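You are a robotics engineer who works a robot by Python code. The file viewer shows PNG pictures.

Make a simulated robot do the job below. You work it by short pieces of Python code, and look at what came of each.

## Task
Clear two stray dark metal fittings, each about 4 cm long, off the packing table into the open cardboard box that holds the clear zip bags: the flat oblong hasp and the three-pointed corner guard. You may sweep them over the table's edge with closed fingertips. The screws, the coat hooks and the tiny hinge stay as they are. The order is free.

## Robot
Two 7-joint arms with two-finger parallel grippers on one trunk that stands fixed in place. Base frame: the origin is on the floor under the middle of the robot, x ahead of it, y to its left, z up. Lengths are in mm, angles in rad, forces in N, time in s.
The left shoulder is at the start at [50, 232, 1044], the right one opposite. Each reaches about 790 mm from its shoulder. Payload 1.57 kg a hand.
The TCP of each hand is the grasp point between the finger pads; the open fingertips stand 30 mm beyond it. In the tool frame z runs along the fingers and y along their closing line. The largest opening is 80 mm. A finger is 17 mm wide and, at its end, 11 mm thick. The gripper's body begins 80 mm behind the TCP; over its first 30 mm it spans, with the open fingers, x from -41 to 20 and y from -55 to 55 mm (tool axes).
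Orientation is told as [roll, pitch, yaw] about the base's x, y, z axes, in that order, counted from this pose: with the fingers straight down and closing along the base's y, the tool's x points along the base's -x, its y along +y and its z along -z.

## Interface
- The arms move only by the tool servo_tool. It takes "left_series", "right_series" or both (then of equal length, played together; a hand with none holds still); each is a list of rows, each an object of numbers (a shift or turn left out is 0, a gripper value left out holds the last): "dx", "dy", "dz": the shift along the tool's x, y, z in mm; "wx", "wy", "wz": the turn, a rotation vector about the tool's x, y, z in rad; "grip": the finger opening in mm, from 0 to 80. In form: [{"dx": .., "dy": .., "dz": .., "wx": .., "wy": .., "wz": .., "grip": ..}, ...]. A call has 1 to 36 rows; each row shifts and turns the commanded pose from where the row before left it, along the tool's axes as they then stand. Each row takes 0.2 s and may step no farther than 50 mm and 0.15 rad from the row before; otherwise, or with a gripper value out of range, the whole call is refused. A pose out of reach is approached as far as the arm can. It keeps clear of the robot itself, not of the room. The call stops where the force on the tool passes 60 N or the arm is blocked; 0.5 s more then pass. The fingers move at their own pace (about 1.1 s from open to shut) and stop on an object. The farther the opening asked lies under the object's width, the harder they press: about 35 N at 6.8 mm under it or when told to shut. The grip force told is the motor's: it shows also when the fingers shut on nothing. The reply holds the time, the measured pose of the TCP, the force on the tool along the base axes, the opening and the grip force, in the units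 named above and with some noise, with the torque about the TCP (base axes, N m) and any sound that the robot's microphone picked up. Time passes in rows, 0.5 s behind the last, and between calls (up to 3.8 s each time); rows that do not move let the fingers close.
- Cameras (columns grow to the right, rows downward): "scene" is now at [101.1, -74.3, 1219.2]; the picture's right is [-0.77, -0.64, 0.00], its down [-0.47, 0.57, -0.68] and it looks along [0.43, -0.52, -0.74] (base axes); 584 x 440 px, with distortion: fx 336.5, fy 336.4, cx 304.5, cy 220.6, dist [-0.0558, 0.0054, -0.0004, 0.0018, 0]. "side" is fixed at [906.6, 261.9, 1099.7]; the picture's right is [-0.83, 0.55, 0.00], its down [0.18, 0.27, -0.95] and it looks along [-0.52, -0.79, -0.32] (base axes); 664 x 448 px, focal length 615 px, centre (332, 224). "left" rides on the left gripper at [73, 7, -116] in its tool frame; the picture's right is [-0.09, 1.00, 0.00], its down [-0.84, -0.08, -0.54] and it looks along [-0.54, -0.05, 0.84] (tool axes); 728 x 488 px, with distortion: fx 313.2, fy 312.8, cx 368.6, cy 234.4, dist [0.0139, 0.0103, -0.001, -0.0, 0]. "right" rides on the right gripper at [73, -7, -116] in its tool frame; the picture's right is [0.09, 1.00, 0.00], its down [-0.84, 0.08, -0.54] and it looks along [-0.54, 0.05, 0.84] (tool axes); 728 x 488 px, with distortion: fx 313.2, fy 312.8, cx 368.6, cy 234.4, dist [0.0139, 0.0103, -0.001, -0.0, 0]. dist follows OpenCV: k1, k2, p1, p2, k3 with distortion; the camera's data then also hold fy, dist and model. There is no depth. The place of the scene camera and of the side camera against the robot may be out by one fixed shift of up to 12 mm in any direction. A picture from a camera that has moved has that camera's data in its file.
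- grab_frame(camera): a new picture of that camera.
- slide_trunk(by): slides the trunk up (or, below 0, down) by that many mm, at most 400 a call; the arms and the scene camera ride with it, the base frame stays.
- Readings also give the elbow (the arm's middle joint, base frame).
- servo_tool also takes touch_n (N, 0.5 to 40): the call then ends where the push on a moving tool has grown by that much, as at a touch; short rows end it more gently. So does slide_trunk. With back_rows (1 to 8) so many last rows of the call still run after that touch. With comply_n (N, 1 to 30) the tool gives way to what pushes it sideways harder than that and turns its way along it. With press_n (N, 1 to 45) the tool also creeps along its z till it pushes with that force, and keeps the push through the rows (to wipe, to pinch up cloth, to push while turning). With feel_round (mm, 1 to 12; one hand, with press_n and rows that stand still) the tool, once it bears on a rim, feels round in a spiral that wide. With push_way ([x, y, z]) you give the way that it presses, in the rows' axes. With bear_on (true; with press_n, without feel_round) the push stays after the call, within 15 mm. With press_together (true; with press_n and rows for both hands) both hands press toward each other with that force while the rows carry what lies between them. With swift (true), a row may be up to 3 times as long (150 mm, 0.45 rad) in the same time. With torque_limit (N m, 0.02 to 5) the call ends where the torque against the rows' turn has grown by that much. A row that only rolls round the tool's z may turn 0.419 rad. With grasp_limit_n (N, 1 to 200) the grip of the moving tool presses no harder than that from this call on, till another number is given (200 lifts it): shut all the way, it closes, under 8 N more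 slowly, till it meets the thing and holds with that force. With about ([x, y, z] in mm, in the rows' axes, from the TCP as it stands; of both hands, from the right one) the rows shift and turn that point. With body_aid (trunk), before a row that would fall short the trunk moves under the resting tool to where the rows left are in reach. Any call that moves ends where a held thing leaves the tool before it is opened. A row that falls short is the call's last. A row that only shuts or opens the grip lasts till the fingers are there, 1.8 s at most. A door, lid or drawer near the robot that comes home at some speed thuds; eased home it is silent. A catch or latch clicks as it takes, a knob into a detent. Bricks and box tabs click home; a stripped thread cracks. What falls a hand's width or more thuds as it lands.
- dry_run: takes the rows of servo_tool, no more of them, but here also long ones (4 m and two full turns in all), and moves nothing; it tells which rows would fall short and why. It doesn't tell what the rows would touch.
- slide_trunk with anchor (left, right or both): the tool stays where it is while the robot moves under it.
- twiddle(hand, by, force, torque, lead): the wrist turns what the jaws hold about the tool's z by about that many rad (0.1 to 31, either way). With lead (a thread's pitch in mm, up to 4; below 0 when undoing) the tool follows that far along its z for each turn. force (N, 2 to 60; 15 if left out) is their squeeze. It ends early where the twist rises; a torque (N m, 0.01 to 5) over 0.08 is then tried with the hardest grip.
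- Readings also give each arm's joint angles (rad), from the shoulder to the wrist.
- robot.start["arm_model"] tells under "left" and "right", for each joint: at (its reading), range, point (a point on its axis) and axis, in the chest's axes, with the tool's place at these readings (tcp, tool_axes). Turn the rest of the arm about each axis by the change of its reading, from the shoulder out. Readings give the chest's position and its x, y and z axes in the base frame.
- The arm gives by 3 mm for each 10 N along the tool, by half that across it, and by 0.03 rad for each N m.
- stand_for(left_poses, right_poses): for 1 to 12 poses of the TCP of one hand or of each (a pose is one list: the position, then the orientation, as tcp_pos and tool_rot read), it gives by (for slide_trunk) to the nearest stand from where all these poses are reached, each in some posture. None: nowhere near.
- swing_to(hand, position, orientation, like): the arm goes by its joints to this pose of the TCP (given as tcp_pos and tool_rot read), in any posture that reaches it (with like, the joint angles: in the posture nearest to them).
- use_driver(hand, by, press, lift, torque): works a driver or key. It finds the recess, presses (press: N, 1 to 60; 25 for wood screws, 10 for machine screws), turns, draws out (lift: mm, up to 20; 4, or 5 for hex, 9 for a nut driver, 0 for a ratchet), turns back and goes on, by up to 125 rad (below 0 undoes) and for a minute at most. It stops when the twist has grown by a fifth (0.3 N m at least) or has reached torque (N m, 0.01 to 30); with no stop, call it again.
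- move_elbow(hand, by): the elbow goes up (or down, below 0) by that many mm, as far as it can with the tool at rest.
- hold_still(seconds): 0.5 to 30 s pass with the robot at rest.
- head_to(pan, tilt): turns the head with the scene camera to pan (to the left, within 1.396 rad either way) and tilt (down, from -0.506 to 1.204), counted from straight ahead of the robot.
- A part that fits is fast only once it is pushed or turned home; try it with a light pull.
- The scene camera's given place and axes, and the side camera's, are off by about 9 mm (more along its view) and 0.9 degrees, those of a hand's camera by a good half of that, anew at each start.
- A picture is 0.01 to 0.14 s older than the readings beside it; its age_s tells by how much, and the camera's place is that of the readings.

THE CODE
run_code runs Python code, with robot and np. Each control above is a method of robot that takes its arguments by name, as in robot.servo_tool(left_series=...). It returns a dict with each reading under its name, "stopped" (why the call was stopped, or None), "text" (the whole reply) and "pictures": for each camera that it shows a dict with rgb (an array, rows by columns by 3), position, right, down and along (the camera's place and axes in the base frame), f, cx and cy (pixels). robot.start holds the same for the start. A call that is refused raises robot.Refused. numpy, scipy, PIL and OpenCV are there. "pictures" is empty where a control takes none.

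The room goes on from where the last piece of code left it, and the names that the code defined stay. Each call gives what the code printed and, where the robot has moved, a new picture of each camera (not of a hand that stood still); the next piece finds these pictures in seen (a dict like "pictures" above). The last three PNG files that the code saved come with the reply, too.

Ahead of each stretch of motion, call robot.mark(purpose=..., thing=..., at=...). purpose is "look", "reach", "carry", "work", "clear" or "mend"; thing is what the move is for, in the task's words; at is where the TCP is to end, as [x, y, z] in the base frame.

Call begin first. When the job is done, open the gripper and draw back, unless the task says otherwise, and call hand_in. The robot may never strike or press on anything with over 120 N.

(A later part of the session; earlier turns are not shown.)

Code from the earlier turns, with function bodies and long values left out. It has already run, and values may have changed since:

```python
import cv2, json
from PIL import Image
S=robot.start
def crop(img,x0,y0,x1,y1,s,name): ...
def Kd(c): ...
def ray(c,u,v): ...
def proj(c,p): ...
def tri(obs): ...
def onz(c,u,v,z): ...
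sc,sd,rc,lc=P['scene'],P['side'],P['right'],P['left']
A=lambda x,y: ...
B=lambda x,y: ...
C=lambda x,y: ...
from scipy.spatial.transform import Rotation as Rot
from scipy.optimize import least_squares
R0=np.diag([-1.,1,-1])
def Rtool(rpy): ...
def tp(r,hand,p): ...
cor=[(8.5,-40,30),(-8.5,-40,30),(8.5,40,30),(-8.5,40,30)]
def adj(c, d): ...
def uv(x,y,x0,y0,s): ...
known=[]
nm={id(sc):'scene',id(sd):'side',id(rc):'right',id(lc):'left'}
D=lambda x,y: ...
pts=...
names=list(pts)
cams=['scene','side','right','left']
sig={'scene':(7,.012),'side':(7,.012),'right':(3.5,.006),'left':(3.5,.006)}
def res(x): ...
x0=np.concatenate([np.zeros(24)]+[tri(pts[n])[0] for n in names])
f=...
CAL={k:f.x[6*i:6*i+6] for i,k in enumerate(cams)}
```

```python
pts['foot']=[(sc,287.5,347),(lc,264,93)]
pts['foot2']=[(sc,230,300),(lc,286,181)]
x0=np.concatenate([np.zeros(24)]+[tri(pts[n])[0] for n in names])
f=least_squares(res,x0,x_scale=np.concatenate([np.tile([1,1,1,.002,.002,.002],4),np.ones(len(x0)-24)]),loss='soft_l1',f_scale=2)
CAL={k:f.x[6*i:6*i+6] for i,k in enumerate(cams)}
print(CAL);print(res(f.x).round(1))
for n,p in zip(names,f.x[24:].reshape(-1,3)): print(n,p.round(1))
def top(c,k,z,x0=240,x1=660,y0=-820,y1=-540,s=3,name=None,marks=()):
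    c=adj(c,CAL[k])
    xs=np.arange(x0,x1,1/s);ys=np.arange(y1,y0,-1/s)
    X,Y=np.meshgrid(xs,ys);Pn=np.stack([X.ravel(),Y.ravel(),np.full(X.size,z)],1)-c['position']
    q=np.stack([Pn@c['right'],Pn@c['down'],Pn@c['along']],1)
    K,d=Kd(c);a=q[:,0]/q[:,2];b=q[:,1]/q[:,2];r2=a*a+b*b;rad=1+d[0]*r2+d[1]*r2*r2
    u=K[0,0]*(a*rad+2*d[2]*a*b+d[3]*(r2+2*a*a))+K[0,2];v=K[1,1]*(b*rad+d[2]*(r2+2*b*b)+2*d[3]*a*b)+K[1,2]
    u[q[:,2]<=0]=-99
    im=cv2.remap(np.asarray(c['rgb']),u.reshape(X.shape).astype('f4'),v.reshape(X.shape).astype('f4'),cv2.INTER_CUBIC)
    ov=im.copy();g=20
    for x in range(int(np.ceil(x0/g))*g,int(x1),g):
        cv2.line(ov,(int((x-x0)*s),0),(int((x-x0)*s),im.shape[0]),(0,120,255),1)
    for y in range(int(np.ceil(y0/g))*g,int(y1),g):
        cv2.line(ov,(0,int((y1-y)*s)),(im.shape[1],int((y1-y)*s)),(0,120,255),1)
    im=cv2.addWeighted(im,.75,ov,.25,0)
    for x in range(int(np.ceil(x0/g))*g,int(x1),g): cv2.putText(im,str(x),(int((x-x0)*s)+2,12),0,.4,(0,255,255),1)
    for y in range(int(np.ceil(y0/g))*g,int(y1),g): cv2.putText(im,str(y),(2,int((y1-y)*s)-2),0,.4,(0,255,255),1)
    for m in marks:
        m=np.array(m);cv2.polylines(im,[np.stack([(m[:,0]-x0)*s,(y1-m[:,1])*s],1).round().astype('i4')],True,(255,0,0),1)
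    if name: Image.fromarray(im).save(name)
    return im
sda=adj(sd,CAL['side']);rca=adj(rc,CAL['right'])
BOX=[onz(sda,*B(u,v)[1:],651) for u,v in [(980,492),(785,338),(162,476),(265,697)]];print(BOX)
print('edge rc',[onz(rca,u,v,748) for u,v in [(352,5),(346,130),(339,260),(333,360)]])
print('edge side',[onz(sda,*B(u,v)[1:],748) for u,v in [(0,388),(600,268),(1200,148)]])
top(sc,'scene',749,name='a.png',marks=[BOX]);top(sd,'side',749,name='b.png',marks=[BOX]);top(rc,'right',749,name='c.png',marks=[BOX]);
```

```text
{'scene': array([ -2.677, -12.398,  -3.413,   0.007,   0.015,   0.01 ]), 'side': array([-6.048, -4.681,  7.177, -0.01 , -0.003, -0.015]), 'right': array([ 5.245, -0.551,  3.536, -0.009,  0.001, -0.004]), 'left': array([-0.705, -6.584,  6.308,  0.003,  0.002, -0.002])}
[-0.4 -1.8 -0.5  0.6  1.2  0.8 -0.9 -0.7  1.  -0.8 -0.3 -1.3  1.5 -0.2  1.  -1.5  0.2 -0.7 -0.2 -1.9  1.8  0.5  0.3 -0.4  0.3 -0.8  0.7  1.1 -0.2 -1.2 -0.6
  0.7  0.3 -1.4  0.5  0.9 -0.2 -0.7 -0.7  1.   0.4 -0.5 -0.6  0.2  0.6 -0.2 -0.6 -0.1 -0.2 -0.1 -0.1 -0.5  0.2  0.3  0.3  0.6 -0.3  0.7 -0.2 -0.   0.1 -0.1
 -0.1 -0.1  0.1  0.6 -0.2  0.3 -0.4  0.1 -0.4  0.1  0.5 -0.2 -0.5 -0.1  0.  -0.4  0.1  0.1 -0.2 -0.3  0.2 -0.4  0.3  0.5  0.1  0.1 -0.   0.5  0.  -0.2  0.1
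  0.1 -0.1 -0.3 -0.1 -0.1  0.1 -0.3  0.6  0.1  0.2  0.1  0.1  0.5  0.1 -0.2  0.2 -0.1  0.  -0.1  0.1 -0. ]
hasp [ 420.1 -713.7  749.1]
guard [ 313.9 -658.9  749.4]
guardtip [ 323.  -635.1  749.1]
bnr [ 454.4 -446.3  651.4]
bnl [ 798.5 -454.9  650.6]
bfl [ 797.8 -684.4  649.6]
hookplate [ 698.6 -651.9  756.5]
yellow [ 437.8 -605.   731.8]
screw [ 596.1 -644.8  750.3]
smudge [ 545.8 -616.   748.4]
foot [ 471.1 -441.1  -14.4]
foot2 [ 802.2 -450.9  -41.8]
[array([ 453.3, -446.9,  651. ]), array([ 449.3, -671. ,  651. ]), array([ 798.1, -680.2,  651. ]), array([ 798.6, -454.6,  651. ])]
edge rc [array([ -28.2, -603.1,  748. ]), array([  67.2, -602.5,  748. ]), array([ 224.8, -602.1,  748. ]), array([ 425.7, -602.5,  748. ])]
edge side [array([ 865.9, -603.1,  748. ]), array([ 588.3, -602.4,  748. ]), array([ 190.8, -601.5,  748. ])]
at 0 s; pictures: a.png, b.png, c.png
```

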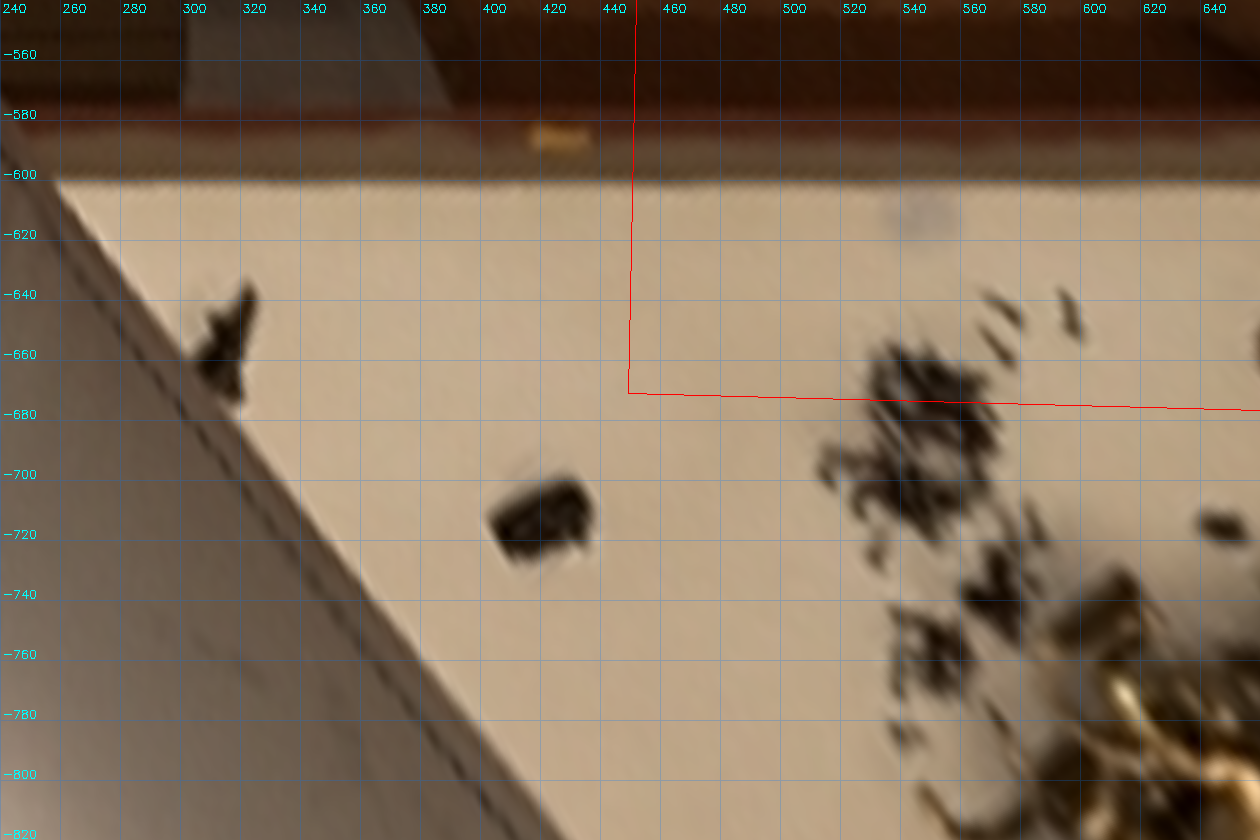

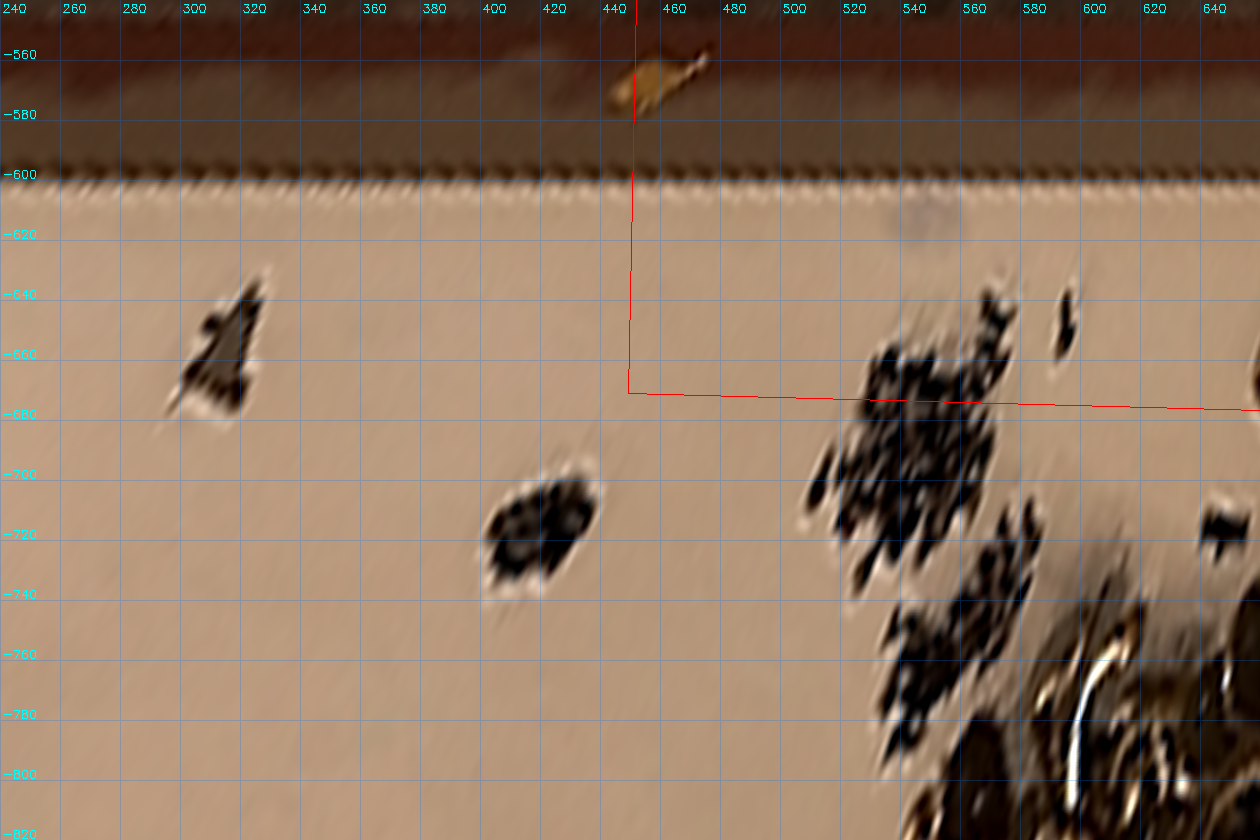

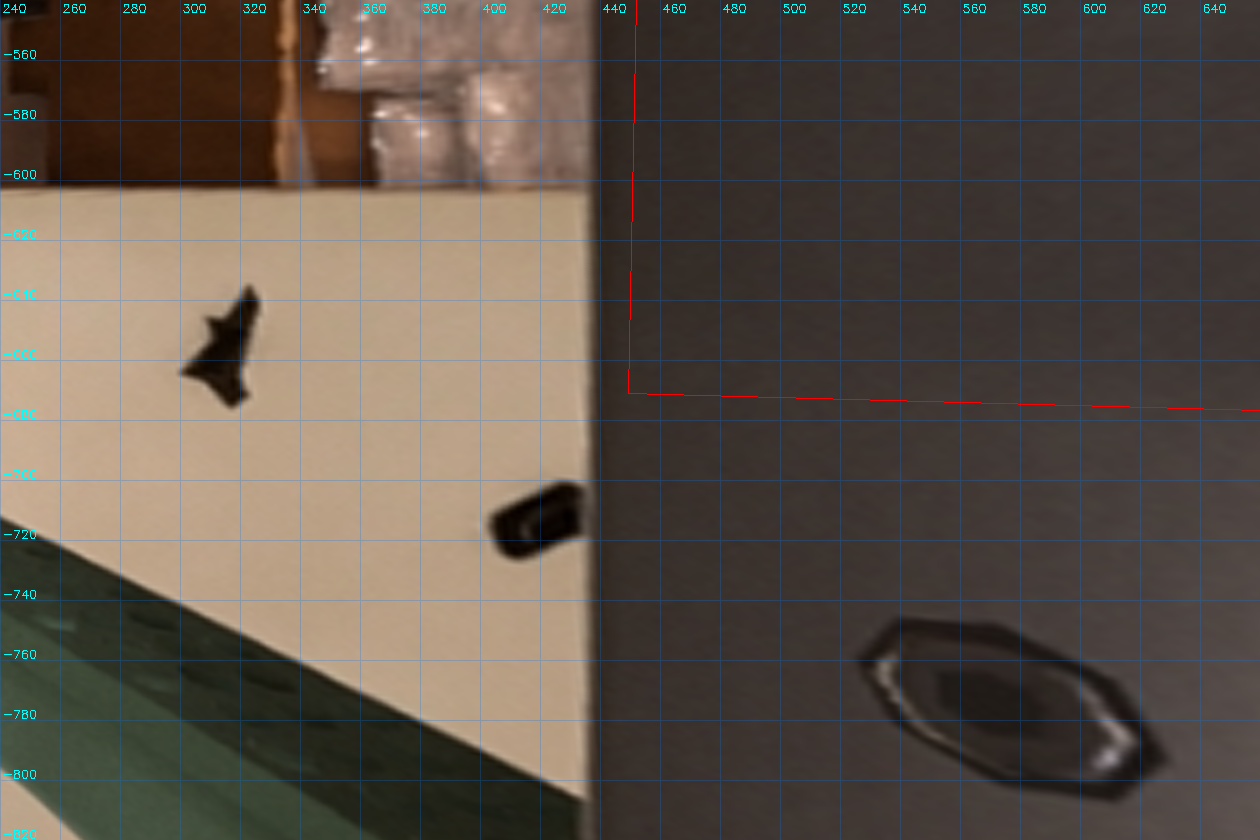

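```python
sca=adj(sc,CAL['scene'])
print('big carton corner',tri([(sca,*A(878,178)[1:]),(sda,*B(492,121)[1:])]), onz(sca,*A(958,135)[1:],748),onz(sca,*A(430,20)[1:],748))
print('bin',[onz(sda,u,v,748) for u,v in [(189,184),(250,176)]])
def Rpose(yaw,lean=0,ldir=0):
    # yaw, lean in deg; fingers lean so that the tips point toward heading ldir
    l=np.radians(ldir);ax=np.array([np.sin(l),-np.cos(l),0])
    return Rot.from_rotvec(ax*np.radians(lean)).as_matrix()@Rot.from_euler('z',yaw,degrees=True).as_matrix()@R0
def rows_from(p0,R0_,poses):
    rows=[];p=np.array(p0,float);R=R0_
    for q in poses:
        d=R.T@(np.array(q[0])-p);w=Rot.from_matrix(R.T@q[1]).as_rotvec()
        r=dict(dx=d[0],dy=d[1],dz=d[2],wx=w[0],wy=w[1],wz=w[2]);r={k:float(v) for k,v in r.items()}
        if len(q)>2 and q[2] is not None: r['grip']=float(q[2])
        rows.append(r);p=np.array(q[0],float);R=q[1]
    return rows
def tippose(x,y,z,R,g=None): return (np.array([x,y,z])-30*R[:,2],R,g)
cmdp=np.array(S['right_tcp_pos']);cmdR=Rtool(S['right_tool_rot'])
print(Rpose(0,10,0)[:,2])
ps=[tippose(285,-650,748,Rpose(-20)),tippose(400,-655,748,Rpose(10)),tippose(440,-645,748,Rpose(20)),tippose(460,-635,748,Rpose(30)),tippose(480,-622,748,Rpose(35)),tippose(505,-601,748,Rpose(40))]
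print(robot.dry_run(right_series=rows_from(cmdp,cmdR,ps))['text'])
for lean in (2,4,6,8):
    ps2=ps[:3]+[tippose(510,-601,748,Rpose(40,lean,-39))]
    print(lean,robot.dry_run(right_series=rows_from(cmdp,cmdR,ps2))['text'])
for lean in (10,14,18):
    ps2=ps[:2]+[tippose(432,-738,748,Rpose(115,lean,-65))]
    print(lean,robot.dry_run(right_series=rows_from(cmdp,cmdR,ps2))['text'])
```

```text
big carton corner (array([ 552.8, -877. ,  751.1]), [1.5, 1.5]) [ 548.5 -961.3  748. ] [ 910.8 -880.7  748. ]
bin [array([ 466.8, -967.5,  748. ]), array([ 326.4, -962.4,  748. ])]
[ 0.174  0.    -0.985]
right hand would fall short: row 6 (row 6: joint 4 at its end (1 is at the shoulder); short by 33.0 mm and 0.087 rad; no clear posture reaches the last pose from here; it does with the tool turned by [-0.192, -0.175, 0.0] rad about the base axes; with body_aid the robot looks for a place from which the rows are in reach)
2 every row is in reach
4 every row is in reach
6 every row is in reach
8 every row is in reach
10 right hand would fall short: row 3 (row 3: the arm is stretched; short by 30.0 mm and 0.611 rad; no clear posture reaches the last pose from here; it does with the tool turned by [-0.175, -0.489, 0.07] rad about the base axes; with body_aid the robot looks for a place from which the rows are in reach)
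14 every row is in reach
18 every row is in reach
at 0 s; pictures: scene, side
```

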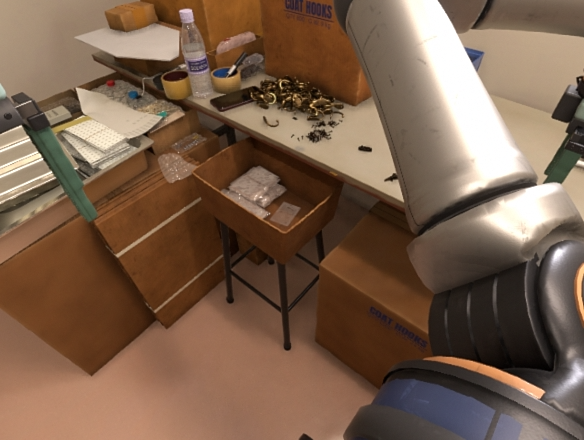

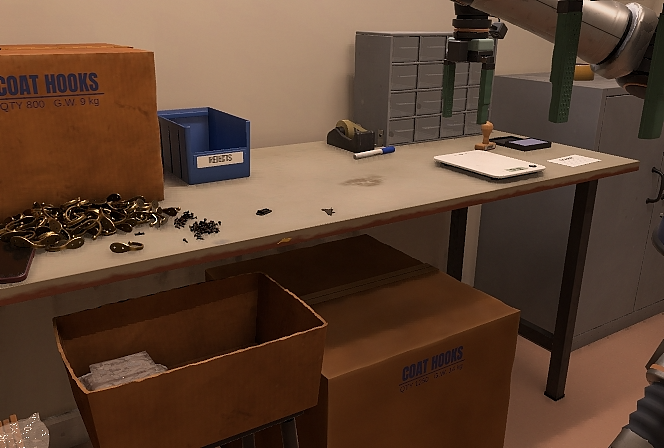

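```python
from scipy.spatial.transform import Slerp
def interp(p0,Ra,p1,Rb,n,g0=None,g1=None,ease=True):
    out=[];sl=Slerp([0,1],Rot.from_matrix([Ra,Rb]))
    for i in range(1,n+1):
        t=i/n;s=(3*t*t-2*t**3)*.7+.3*t if ease else t
        s=min(s,1.)
        out.append((np.array(p0)+(np.array(p1)-p0)*s,sl(s).as_matrix(),None if g0 is None else g0+(g1-g0)*t))
    return out
LOG=[]
def show(r):
    R=Rtool(r['right_tool_rot']);tip=np.array(r['right_tcp_pos'])+30*R[:,2]
    print('t',r['t'],'stopped',r['stopped'],'tcp',r['right_tcp_pos'],'tip',tip.round(1),'rot',r['right_tool_rot'],'F',r['right_force'],'M',r['right_moment'],'open',r['right_opening'],'q',r['right_joint angles'],'elbow',r['right_elbow'],'chest',r['chest position'])
def play(poses,**kw):
    global cmdp,cmdR,last
    rows=rows_from(cmdp,cmdR,poses)
    r=robot.servo_tool(right_series=rows,**kw);last=r;LOG.append(r)
    cmdp,cmdR=np.array(poses[-1][0],float),poses[-1][1]
    show(r);return r
goal=np.array([252,-647,822.]);Rg=Rpose(-15)
ps=interp(cmdp,cmdR,goal,Rg,9,80,40)
print(robot.dry_run(right_series=rows_from(cmdp,cmdR,ps))['text'])
robot.mark(purpose='reach',thing='three-pointed corner guard',at=[283,-652,778])
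r=play(ps);print(r['text'])
```

```text
every row is in reach
t 2.2 stopped None tcp [252.5, -648.7, 822.7] tip [ 252.4 -648.6  792.7] rot [0.001, 0.004, -0.263] F [-0.4, -0.5, -1.1] M [-0.03, 0.05, 0.0] open 40.5 q [1.707, 0.424, 1.702, 1.436, 1.419, 1.405, 1.564] elbow [305.6, -373.6, 1078.5] chest [-0.2, 1.0, 1044.3]
t: 2.2
left_tcp_pos: [403.2, -76.0, 1034.5]
left_tool_rot: [0.0, 0.001, -0.002]
left_force: [-0.4, -0.2, 0.1]
left_moment: [0.05, 0.0, -0.03]
left_opening: 79.8
left_finger_force: 0.0
left_joint angles: [1.96, -0.103, -1.381, 1.134, -1.271, 1.857, -1.822]
left_elbow: [317.5, 181.7, 1157.0]
right_tcp_pos: [252.5, -648.7, 822.7]
right_tool_rot: [0.001, 0.004, -0.263]
right_force: [-0.4, -0.5, -1.1]
right_moment: [-0.03, 0.05, 0.0]
right_opening: 40.5
right_finger_force: 0.2
right_joint angles: [1.707, 0.424, 1.702, 1.436, 1.419, 1.405, 1.564]
right_elbow: [305.6, -373.6, 1078.5]
right joints allow a turn about the tool's z of: [1.396, -5.585]
trunk travel left (down, up): [-213.0, 230.0]
chest position: [-0.2, 1.0, 1044.3]
chest axes: [[1.0, 0.0, -0.0001], [0.0, 1.0, 0.0], [0.0001, 0.0, 1.0]]
head pan, tilt: [-0.881, 0.827]
at 2 s; pictures: scene, right, side
```

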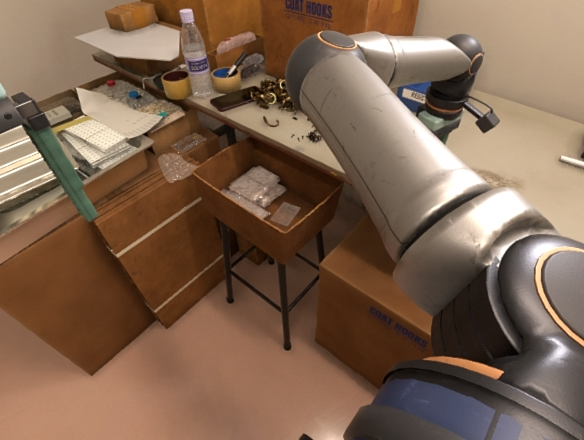

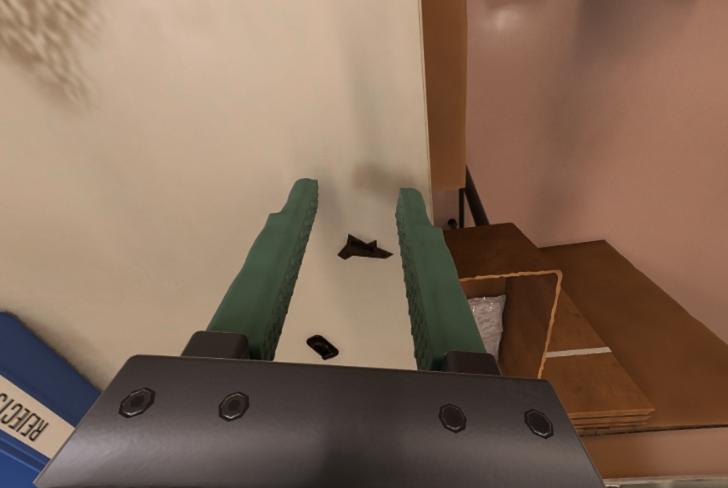

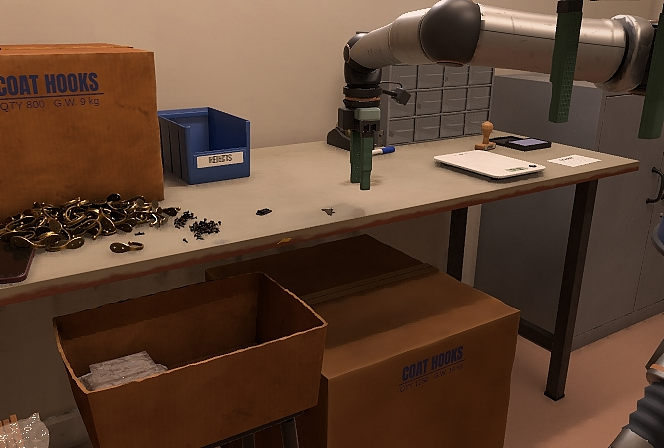

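```python
r1=seen['right']
def gam(c,g=.55):
    o=dict(c);o['rgb']=(255*(np.asarray(c['rgb'])/255.)**g).astype('u1');return o
crop(gam(r1)['rgb'],290,215,410,370,7,'a.png')
top(gam(r1),'right',749,270,360,-700,-595,9,'b.png');top(gam(r1),'right',749,380,460,-750,-680,9,'c.png')
r1a=adj(r1,CAL['right'])
print(tri([(r1a,392.5,254.5),(rca,*C(463,271)[1:])]),tri([(r1a,349,233.5),(rca,*C(355,207)[1:])]),tri([(r1a,376.5,239.5),(rca,*C(423,233)[1:])]))
```

```text
(array([ 329.9, -635.7,  742.5]), [0.2, 0.2]) (array([ 302.5, -664.3,  746.9]), [0.1, 0.1]) (array([ 310.8, -645.7,  747.1]), [0.4, 0.4])
at 2 s; pictures: a.png, b.png, c.png
```

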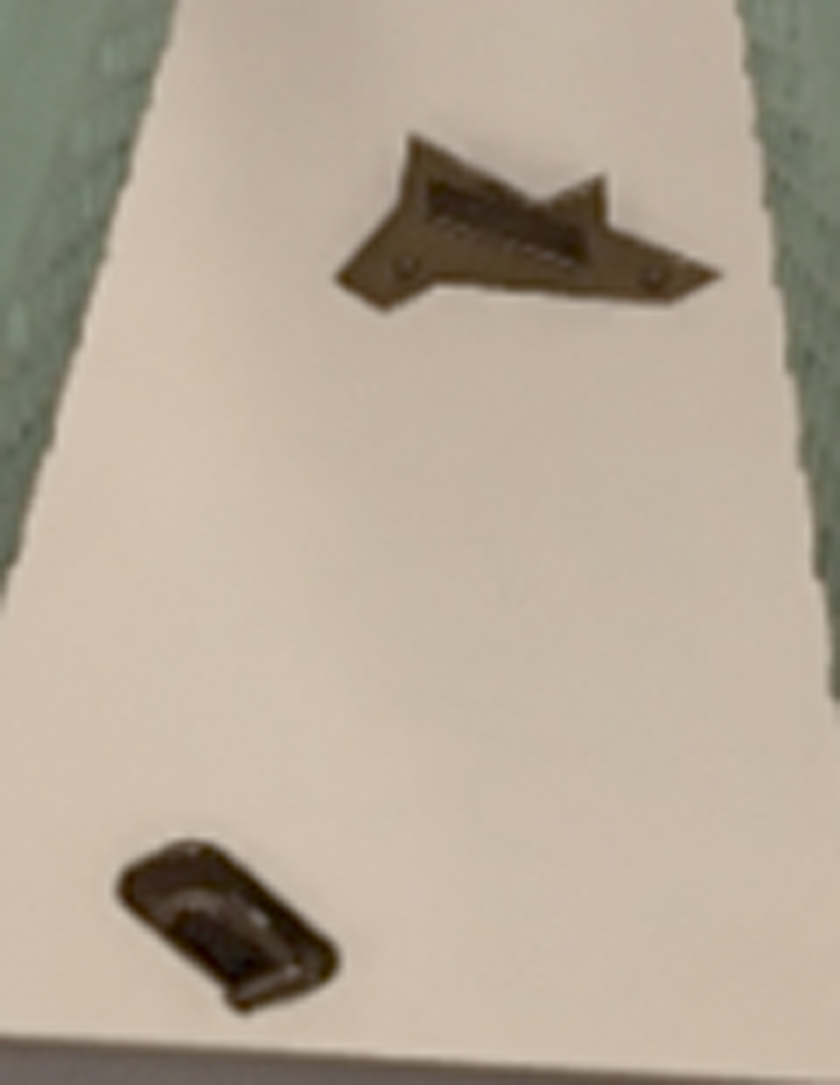

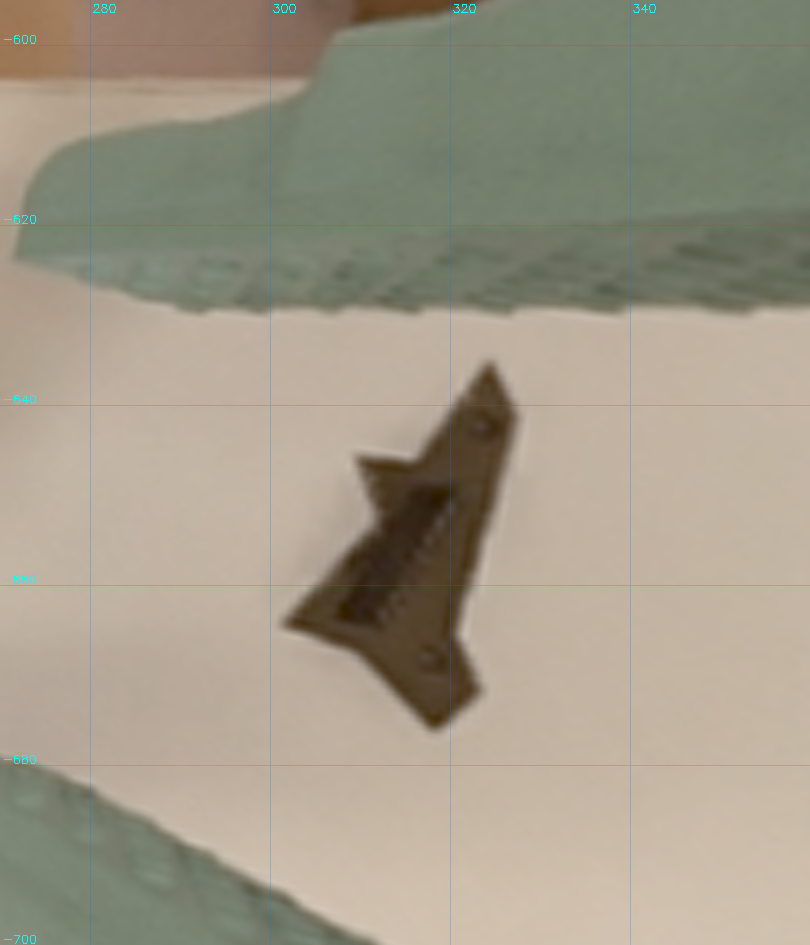

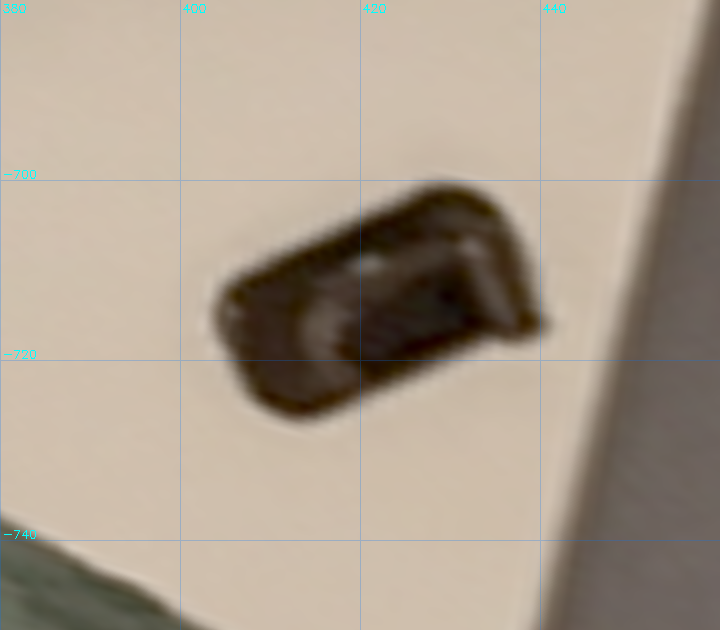

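```python
Rg=Rpose(-24)
robot.mark(purpose='reach',thing='three-pointed corner guard',at=[291,-647,778])
ps=interp(cmdp,cmdR,np.array([291,-647.,785]),Rg,4)
ps=[(p,R,0) for p,R,g in ps]
r=play(ps)
ps=[(cmdp+[0,0,-1.2*i],Rg,0) for i in range(1,15)]
r=play(ps,touch_n=2.5);print(r['text'])
```

```text
t 3.5 stopped None tcp [291.9, -648.2, 785.6] tip [ 291.8 -648.2  755.6] rot [-0.001, 0.002, -0.414] F [-0.4, 0.1, -0.2] M [0.01, -0.03, 0.0] open 0.0 q [1.621, 0.414, 1.784, 1.314, 1.464, 1.358, 1.845] elbow [312.7, -368.7, 1052.3] chest [-0.3, 1.0, 1044.3]
t 5.5 stopped stopped in row 8 (right hand): the force on the tool changed by as much as was asked; the commanded pose now lies on the row's line, as far along as the tool got tcp [291.3, -647.8, 780.0] tip [ 291.3 -647.8  750. ] rot [-0.001, 0.0, -0.414] F [-0.4, 0.8, 1.6] M [-0.01, 0.04, -0.01] open 0.0 q [1.613, 0.414, 1.794, 1.316, 1.471, 1.349, 1.841] elbow [314.1, -366.9, 1049.8] chest [-0.3, 1.0, 1044.3]
t: 5.5
left_tcp_pos: [403.1, -76.1, 1034.5]
left_tool_rot: [0.0, 0.001, -0.002]
left_force: [-0.1, 0.3, 0.1]
left_moment: [-0.01, 0.01, -0.01]
left_opening: 79.8
left_finger_force: 0.0
left_joint angles: [1.96, -0.103, -1.381, 1.134, -1.271, 1.857, -1.822]
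left_elbow: [317.5, 181.7, 1157.0]
right_tcp_pos: [291.3, -647.8, 780.0]
right_tool_rot: [-0.001, 0.0, -0.414]
right_force: [-0.4, 0.8, 1.6]
right_moment: [-0.01, 0.04, -0.01]
right_opening: 0.0
right_finger_force: 24.7
right_joint angles: [1.613, 0.414, 1.794, 1.316, 1.471, 1.349, 1.841]
right_elbow: [314.1, -366.9, 1049.8]
right joints allow a turn about the tool's z of: [1.047, -4.887]
trunk travel left (down, up): [-213.0, 230.0]
chest position: [-0.3, 1.0, 1044.3]
chest axes: [[1.0, 0.0, 0.0], [0.0, 1.0, 0.0], [0.0, 0.0, 1.0]]
head pan, tilt: [-0.881, 0.827]
stopped in row 8 (right hand): the force on the tool changed by as much as was asked; the commanded pose now lies on the row's line, as far along as the tool got
at 6 s; pictures: scene, right, side
```

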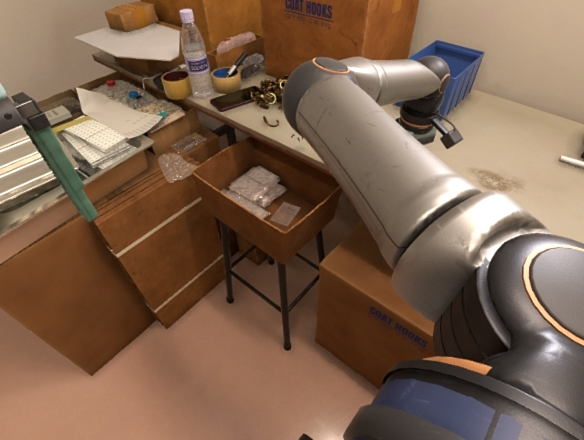

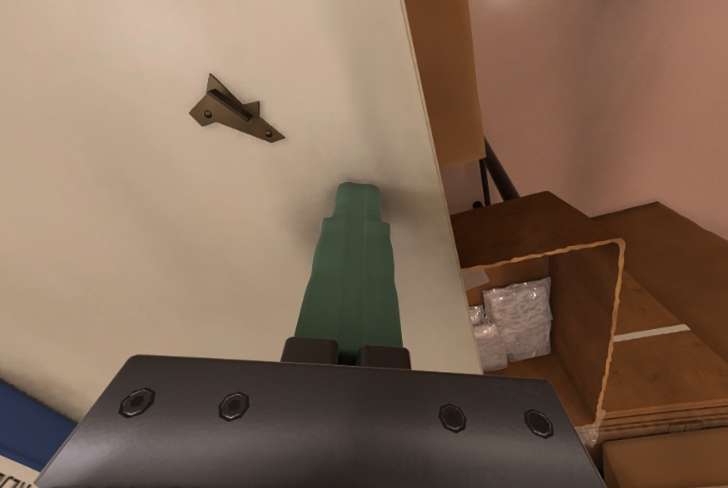

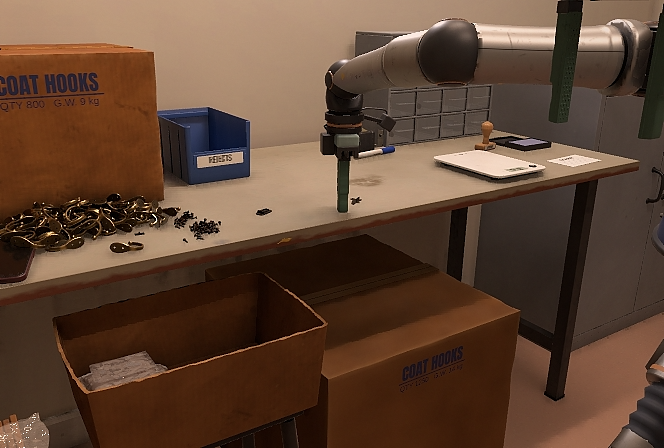

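```python
cmdp=np.array([291,-647.,779.6])
r2=seen['right']
top(gam(r2),'right',751,190,330,-740,-595,7,'a.png')
crop(gam(r2)['rgb'],170,50,410,240,5,'b.png')
g=robot.grab_frame(camera='right');print(g.keys())
r3=g['pictures']['right']
top(gam(r3),'right',751,190,330,-740,-595,7,'c.png')
print(g['text'])
```

```text
dict_keys(['stopped', 'text', 'taken', 'pictures'])
taken
at 6 s; pictures: a.png, b.png, c.png
```

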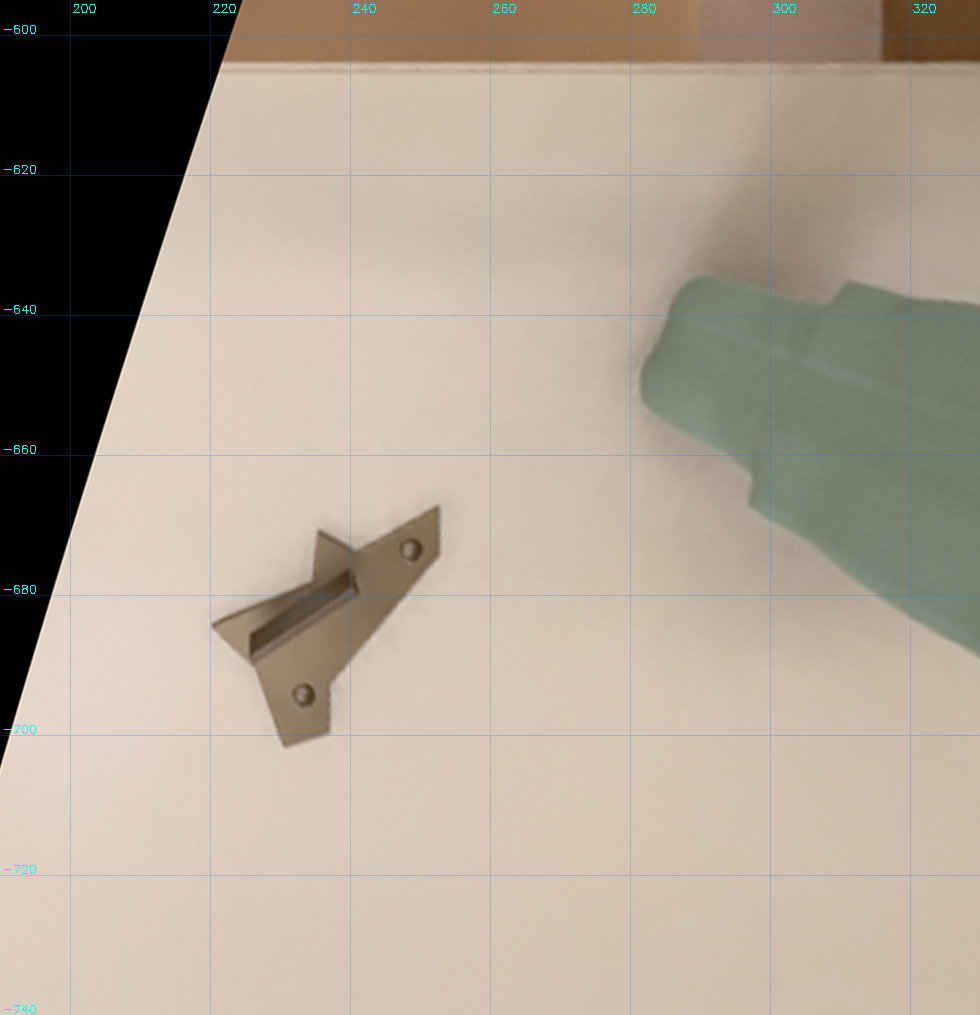

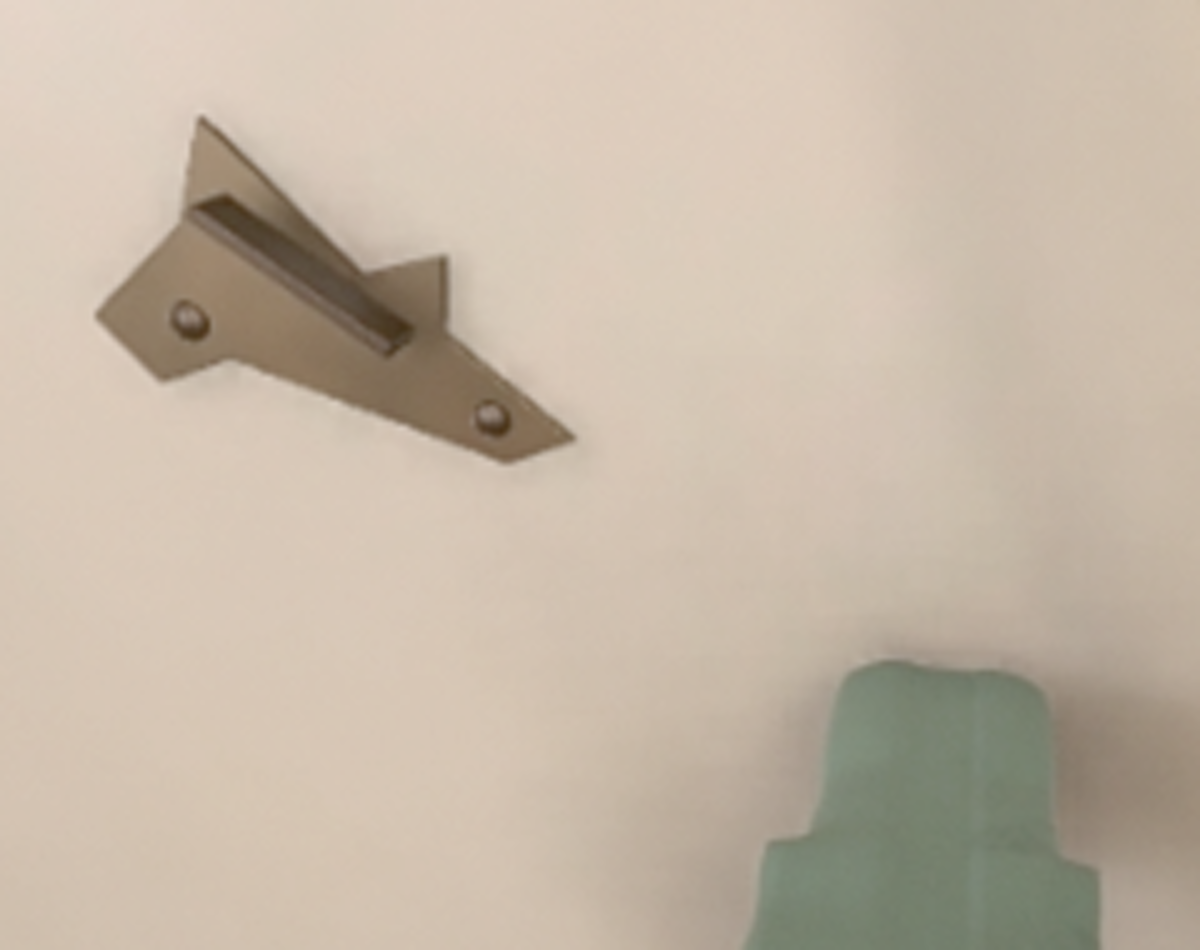

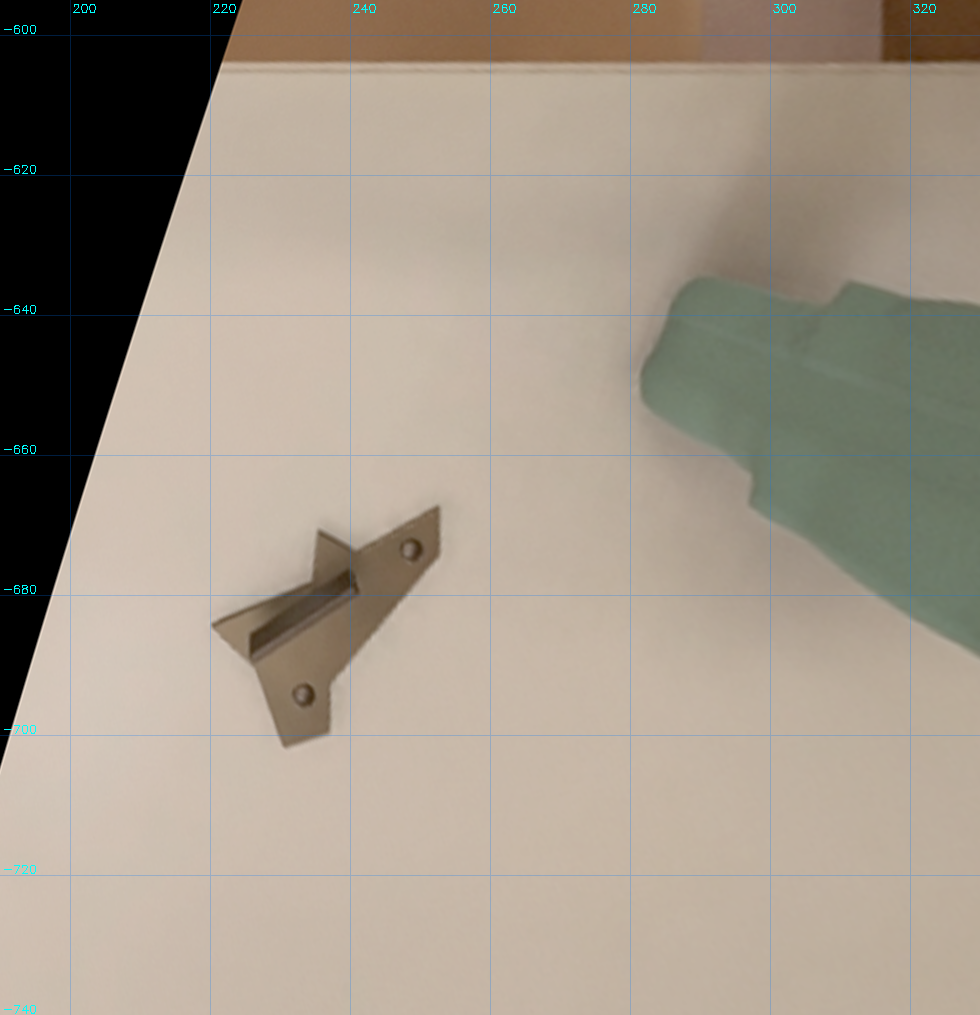

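```python
def hd(a): return np.array([np.cos(np.radians(a)),np.sin(np.radians(a))])
mid=np.array([227.9,-677.5])+.8*hd(42)
st=mid-15*hd(-48);print(st)
Rg=Rpose(-48)
ps=interp(cmdp,cmdR,np.array([*st,781.]),Rg,8)
zs=[790,798,801,801,798,791,784,781]
fr=[.03,.16,.38,.62,.83,.96,1,1]
ps=[(np.array([*(cmdp[:2]+(st-cmdp[:2])*a),z]),Rpose(-24-24*a),0) for a,z in zip(fr,zs)]
print(robot.dry_run(right_series=rows_from(cmdp,cmdR,ps))['text'])
robot.mark(purpose='reach',thing='three-pointed corner guard',at=[float(st[0]),float(st[1]),781])
r=play(ps)
```

```text
[ 218.458 -665.818]
every row is in reach
t 7.4 stopped None tcp [220.2, -666.5, 780.6] tip [ 220.3 -666.5  750.6] rot [0.003, -0.004, -0.834] F [0.0, 0.9, -0.8] M [0.0, 0.0, -0.02] open 0.0 q [1.62, 0.529, 1.778, 1.401, 1.494, 1.351, 2.058] elbow [290.4, -398.6, 1052.8] chest [-0.3, 1.0, 1044.3]
at 7 s; pictures: scene, right, side
```

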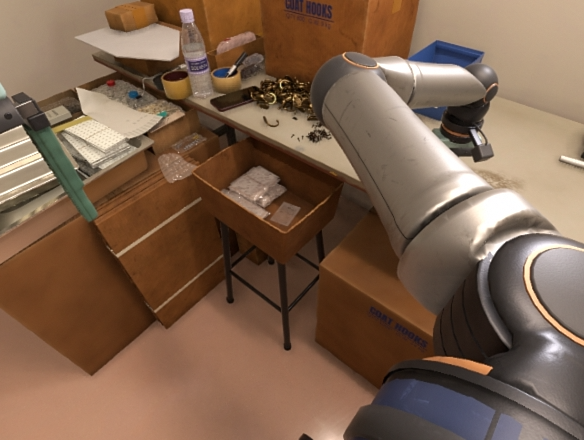

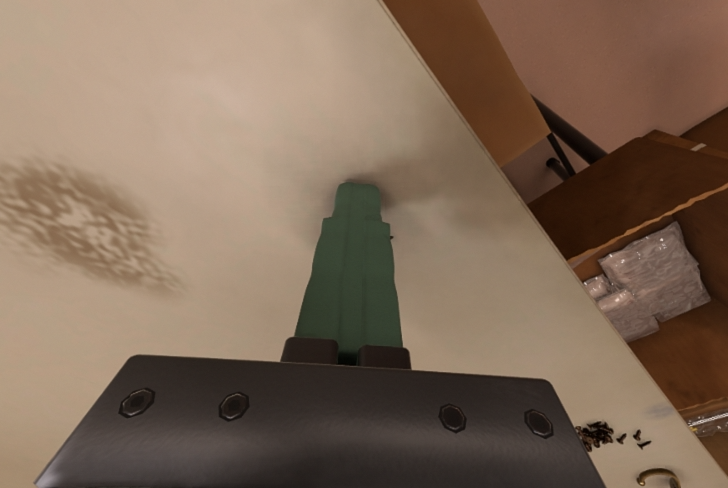

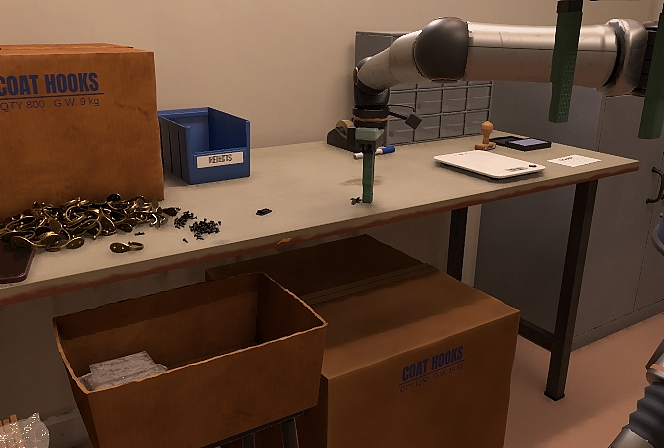

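```python
def path(c0,h0,segs,ds=.5):
    # segs: (length, heading change); returns s, centre xy, heading
    s=[0];c=[np.array(c0,float)];h=[h0]
    for L,dh in segs:
        n=max(1,int(round(L/ds)))
        for i in range(n):
            c.append(c[-1]+hd(h[-1]+dh/n/2)*L/n);h.append(h[-1]+dh/n);s.append(s[-1]+L/n)
    return np.array(s),np.array(c),np.array(h)
def at(pa,s):
    S_,c,h=pa;return np.array([np.interp(s,S_,c[:,0]),np.interp(s,S_,c[:,1])]),float(np.interp(s,S_,h))
OFF=17.7
c0=cmdp[:2]+OFF*hd(-48)
PG=path(c0,-48,[(10,0),(45*np.radians(65.5),65.5),(186,0),(60*np.radians(24.5),24.5),(60,0)])
for s in (0,10,61,150,200,247,273,300,315,330): print(s,at(PG,s))
ss=np.cumsum([0.5,2,4,5,5,5.5,5.5,5.5,5.5,5.5,5.5,5.5,5.5,8,11,13,14,14,14,14,12,9,5])
ps=[]
for s in ss:
    c,h=at(PG,s);ps.append((np.array([*(c-OFF*hd(h)),cmdp[2]]),Rpose(h),None))
print(ss[-1],robot.dry_run(right_series=rows_from(cmdp,cmdR,ps))['text'])
robot.mark(purpose='work',thing='three-pointed corner guard',at=[float(v) for v in ps[-1][0]])
r=play(ps,press_n=2.5);print(cmdp);print(r['text'][-500:])
```

```text
0 (array([ 230.301, -678.971]), -48.0)
10 (array([ 236.992, -686.403]), -48.0)
61 (array([ 283.542, -699.34 ]), 16.935216781493462)
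150 (array([ 368.424, -672.58 ]), 17.50000000000006)
200 (array([ 416.11 , -657.544]), 17.50000000000006)
247 (array([ 460.934, -643.411]), 17.50000000000006)
273 (array([ 483.388, -630.71 ]), 41.90458370845548)
300 (array([ 503.454, -612.644]), 41.99999999999999)
315 (array([ 514.601, -602.607]), 41.99999999999999)
330 (array([ 525.748, -592.57 ]), 41.99999999999999)
174.5 every row is in reach
t 12.3 stopped None tcp [375.9, -670.4, 779.9] tip [ 375.9 -670.4  749.9] rot [-0.001, 0.002, 0.303] F [-2.2, 0.2, 3.6] M [-0.02, 0.03, -0.01] open 0.0 q [1.559, 0.548, 1.815, 0.801, 1.408, 1.395, 1.504] elbow [291.0, -402.6, 1037.0] chest [-0.5, 1.3, 1044.3]
[ 374.909 -670.535  781.   ]
rot: [-0.001, 0.002, 0.303]
right_force: [-2.2, 0.2, 3.6]
right_moment: [-0.02, 0.03, -0.01]
right_opening: 0.0
right_finger_force: 24.2
right_joint angles: [1.559, 0.548, 1.815, 0.801, 1.408, 1.395, 1.504]
right_elbow: [291.0, -402.6, 1037.0]
right joints allow a turn about the tool's z of: [1.396, -4.538]
trunk travel left (down, up): [-213.0, 230.0]
chest position: [-0.5, 1.3, 1044.3]
chest axes: [[1.0, 0.0, 0.0003], [0.0, 1.0, -0.0004], [-0.0003, 0.0004, 1.0]]
head pan, tilt: [-0.881, 0.827]
at 12 s; pictures: scene, right, side
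```

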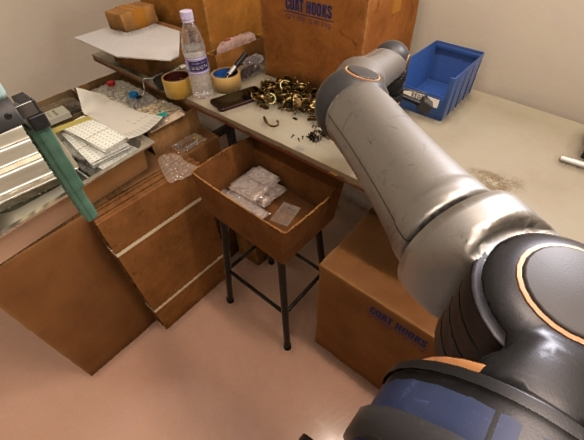

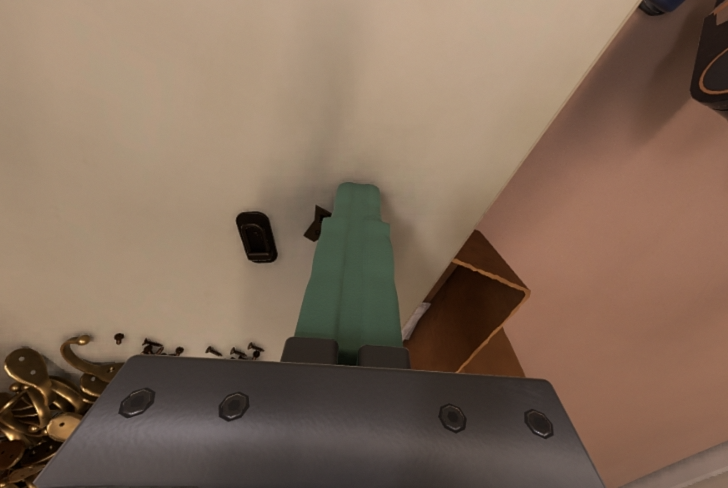

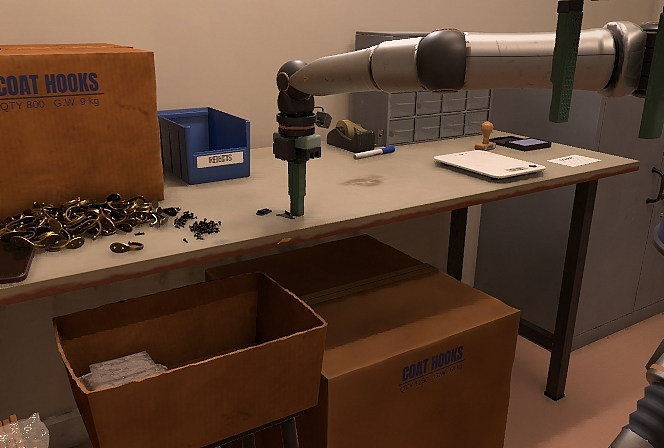

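```python
r4=seen['right'];s4=seen['side']
def foot(r):
    return [tp(r,'right',p)[:2] for p in [(8.5,7,30),(5,10.5,30),(-5,10.5,30),(-8.5,7,30),(-8.5,-7,30),(-5,-10.5,30),(5,-10.5,30),(8.5,-7,30)]]
top(gam(r4),'right',751,350,470,-740,-630,9,'a.png',marks=[foot(last)])
top(gam(s4),'side',751,350,470,-740,-630,9,'b.png',marks=[foot(last)])
top(gam(r4),'right',751,350,620,-780,-580,4,'c.png',marks=[foot(last),BOX])
r4a=adj(r4,CAL['right']);print([onz(r4a,u,v,651) for u,v in [(455,260),(529,292),(468,366)]])
```

```text
[array([ 448.2, -541.3,  651. ]), array([ 454.7, -448. ,  651. ]), array([ 589. , -436.4,  651. ])]
at 12 s; pictures: a.png, b.png, c.png
```

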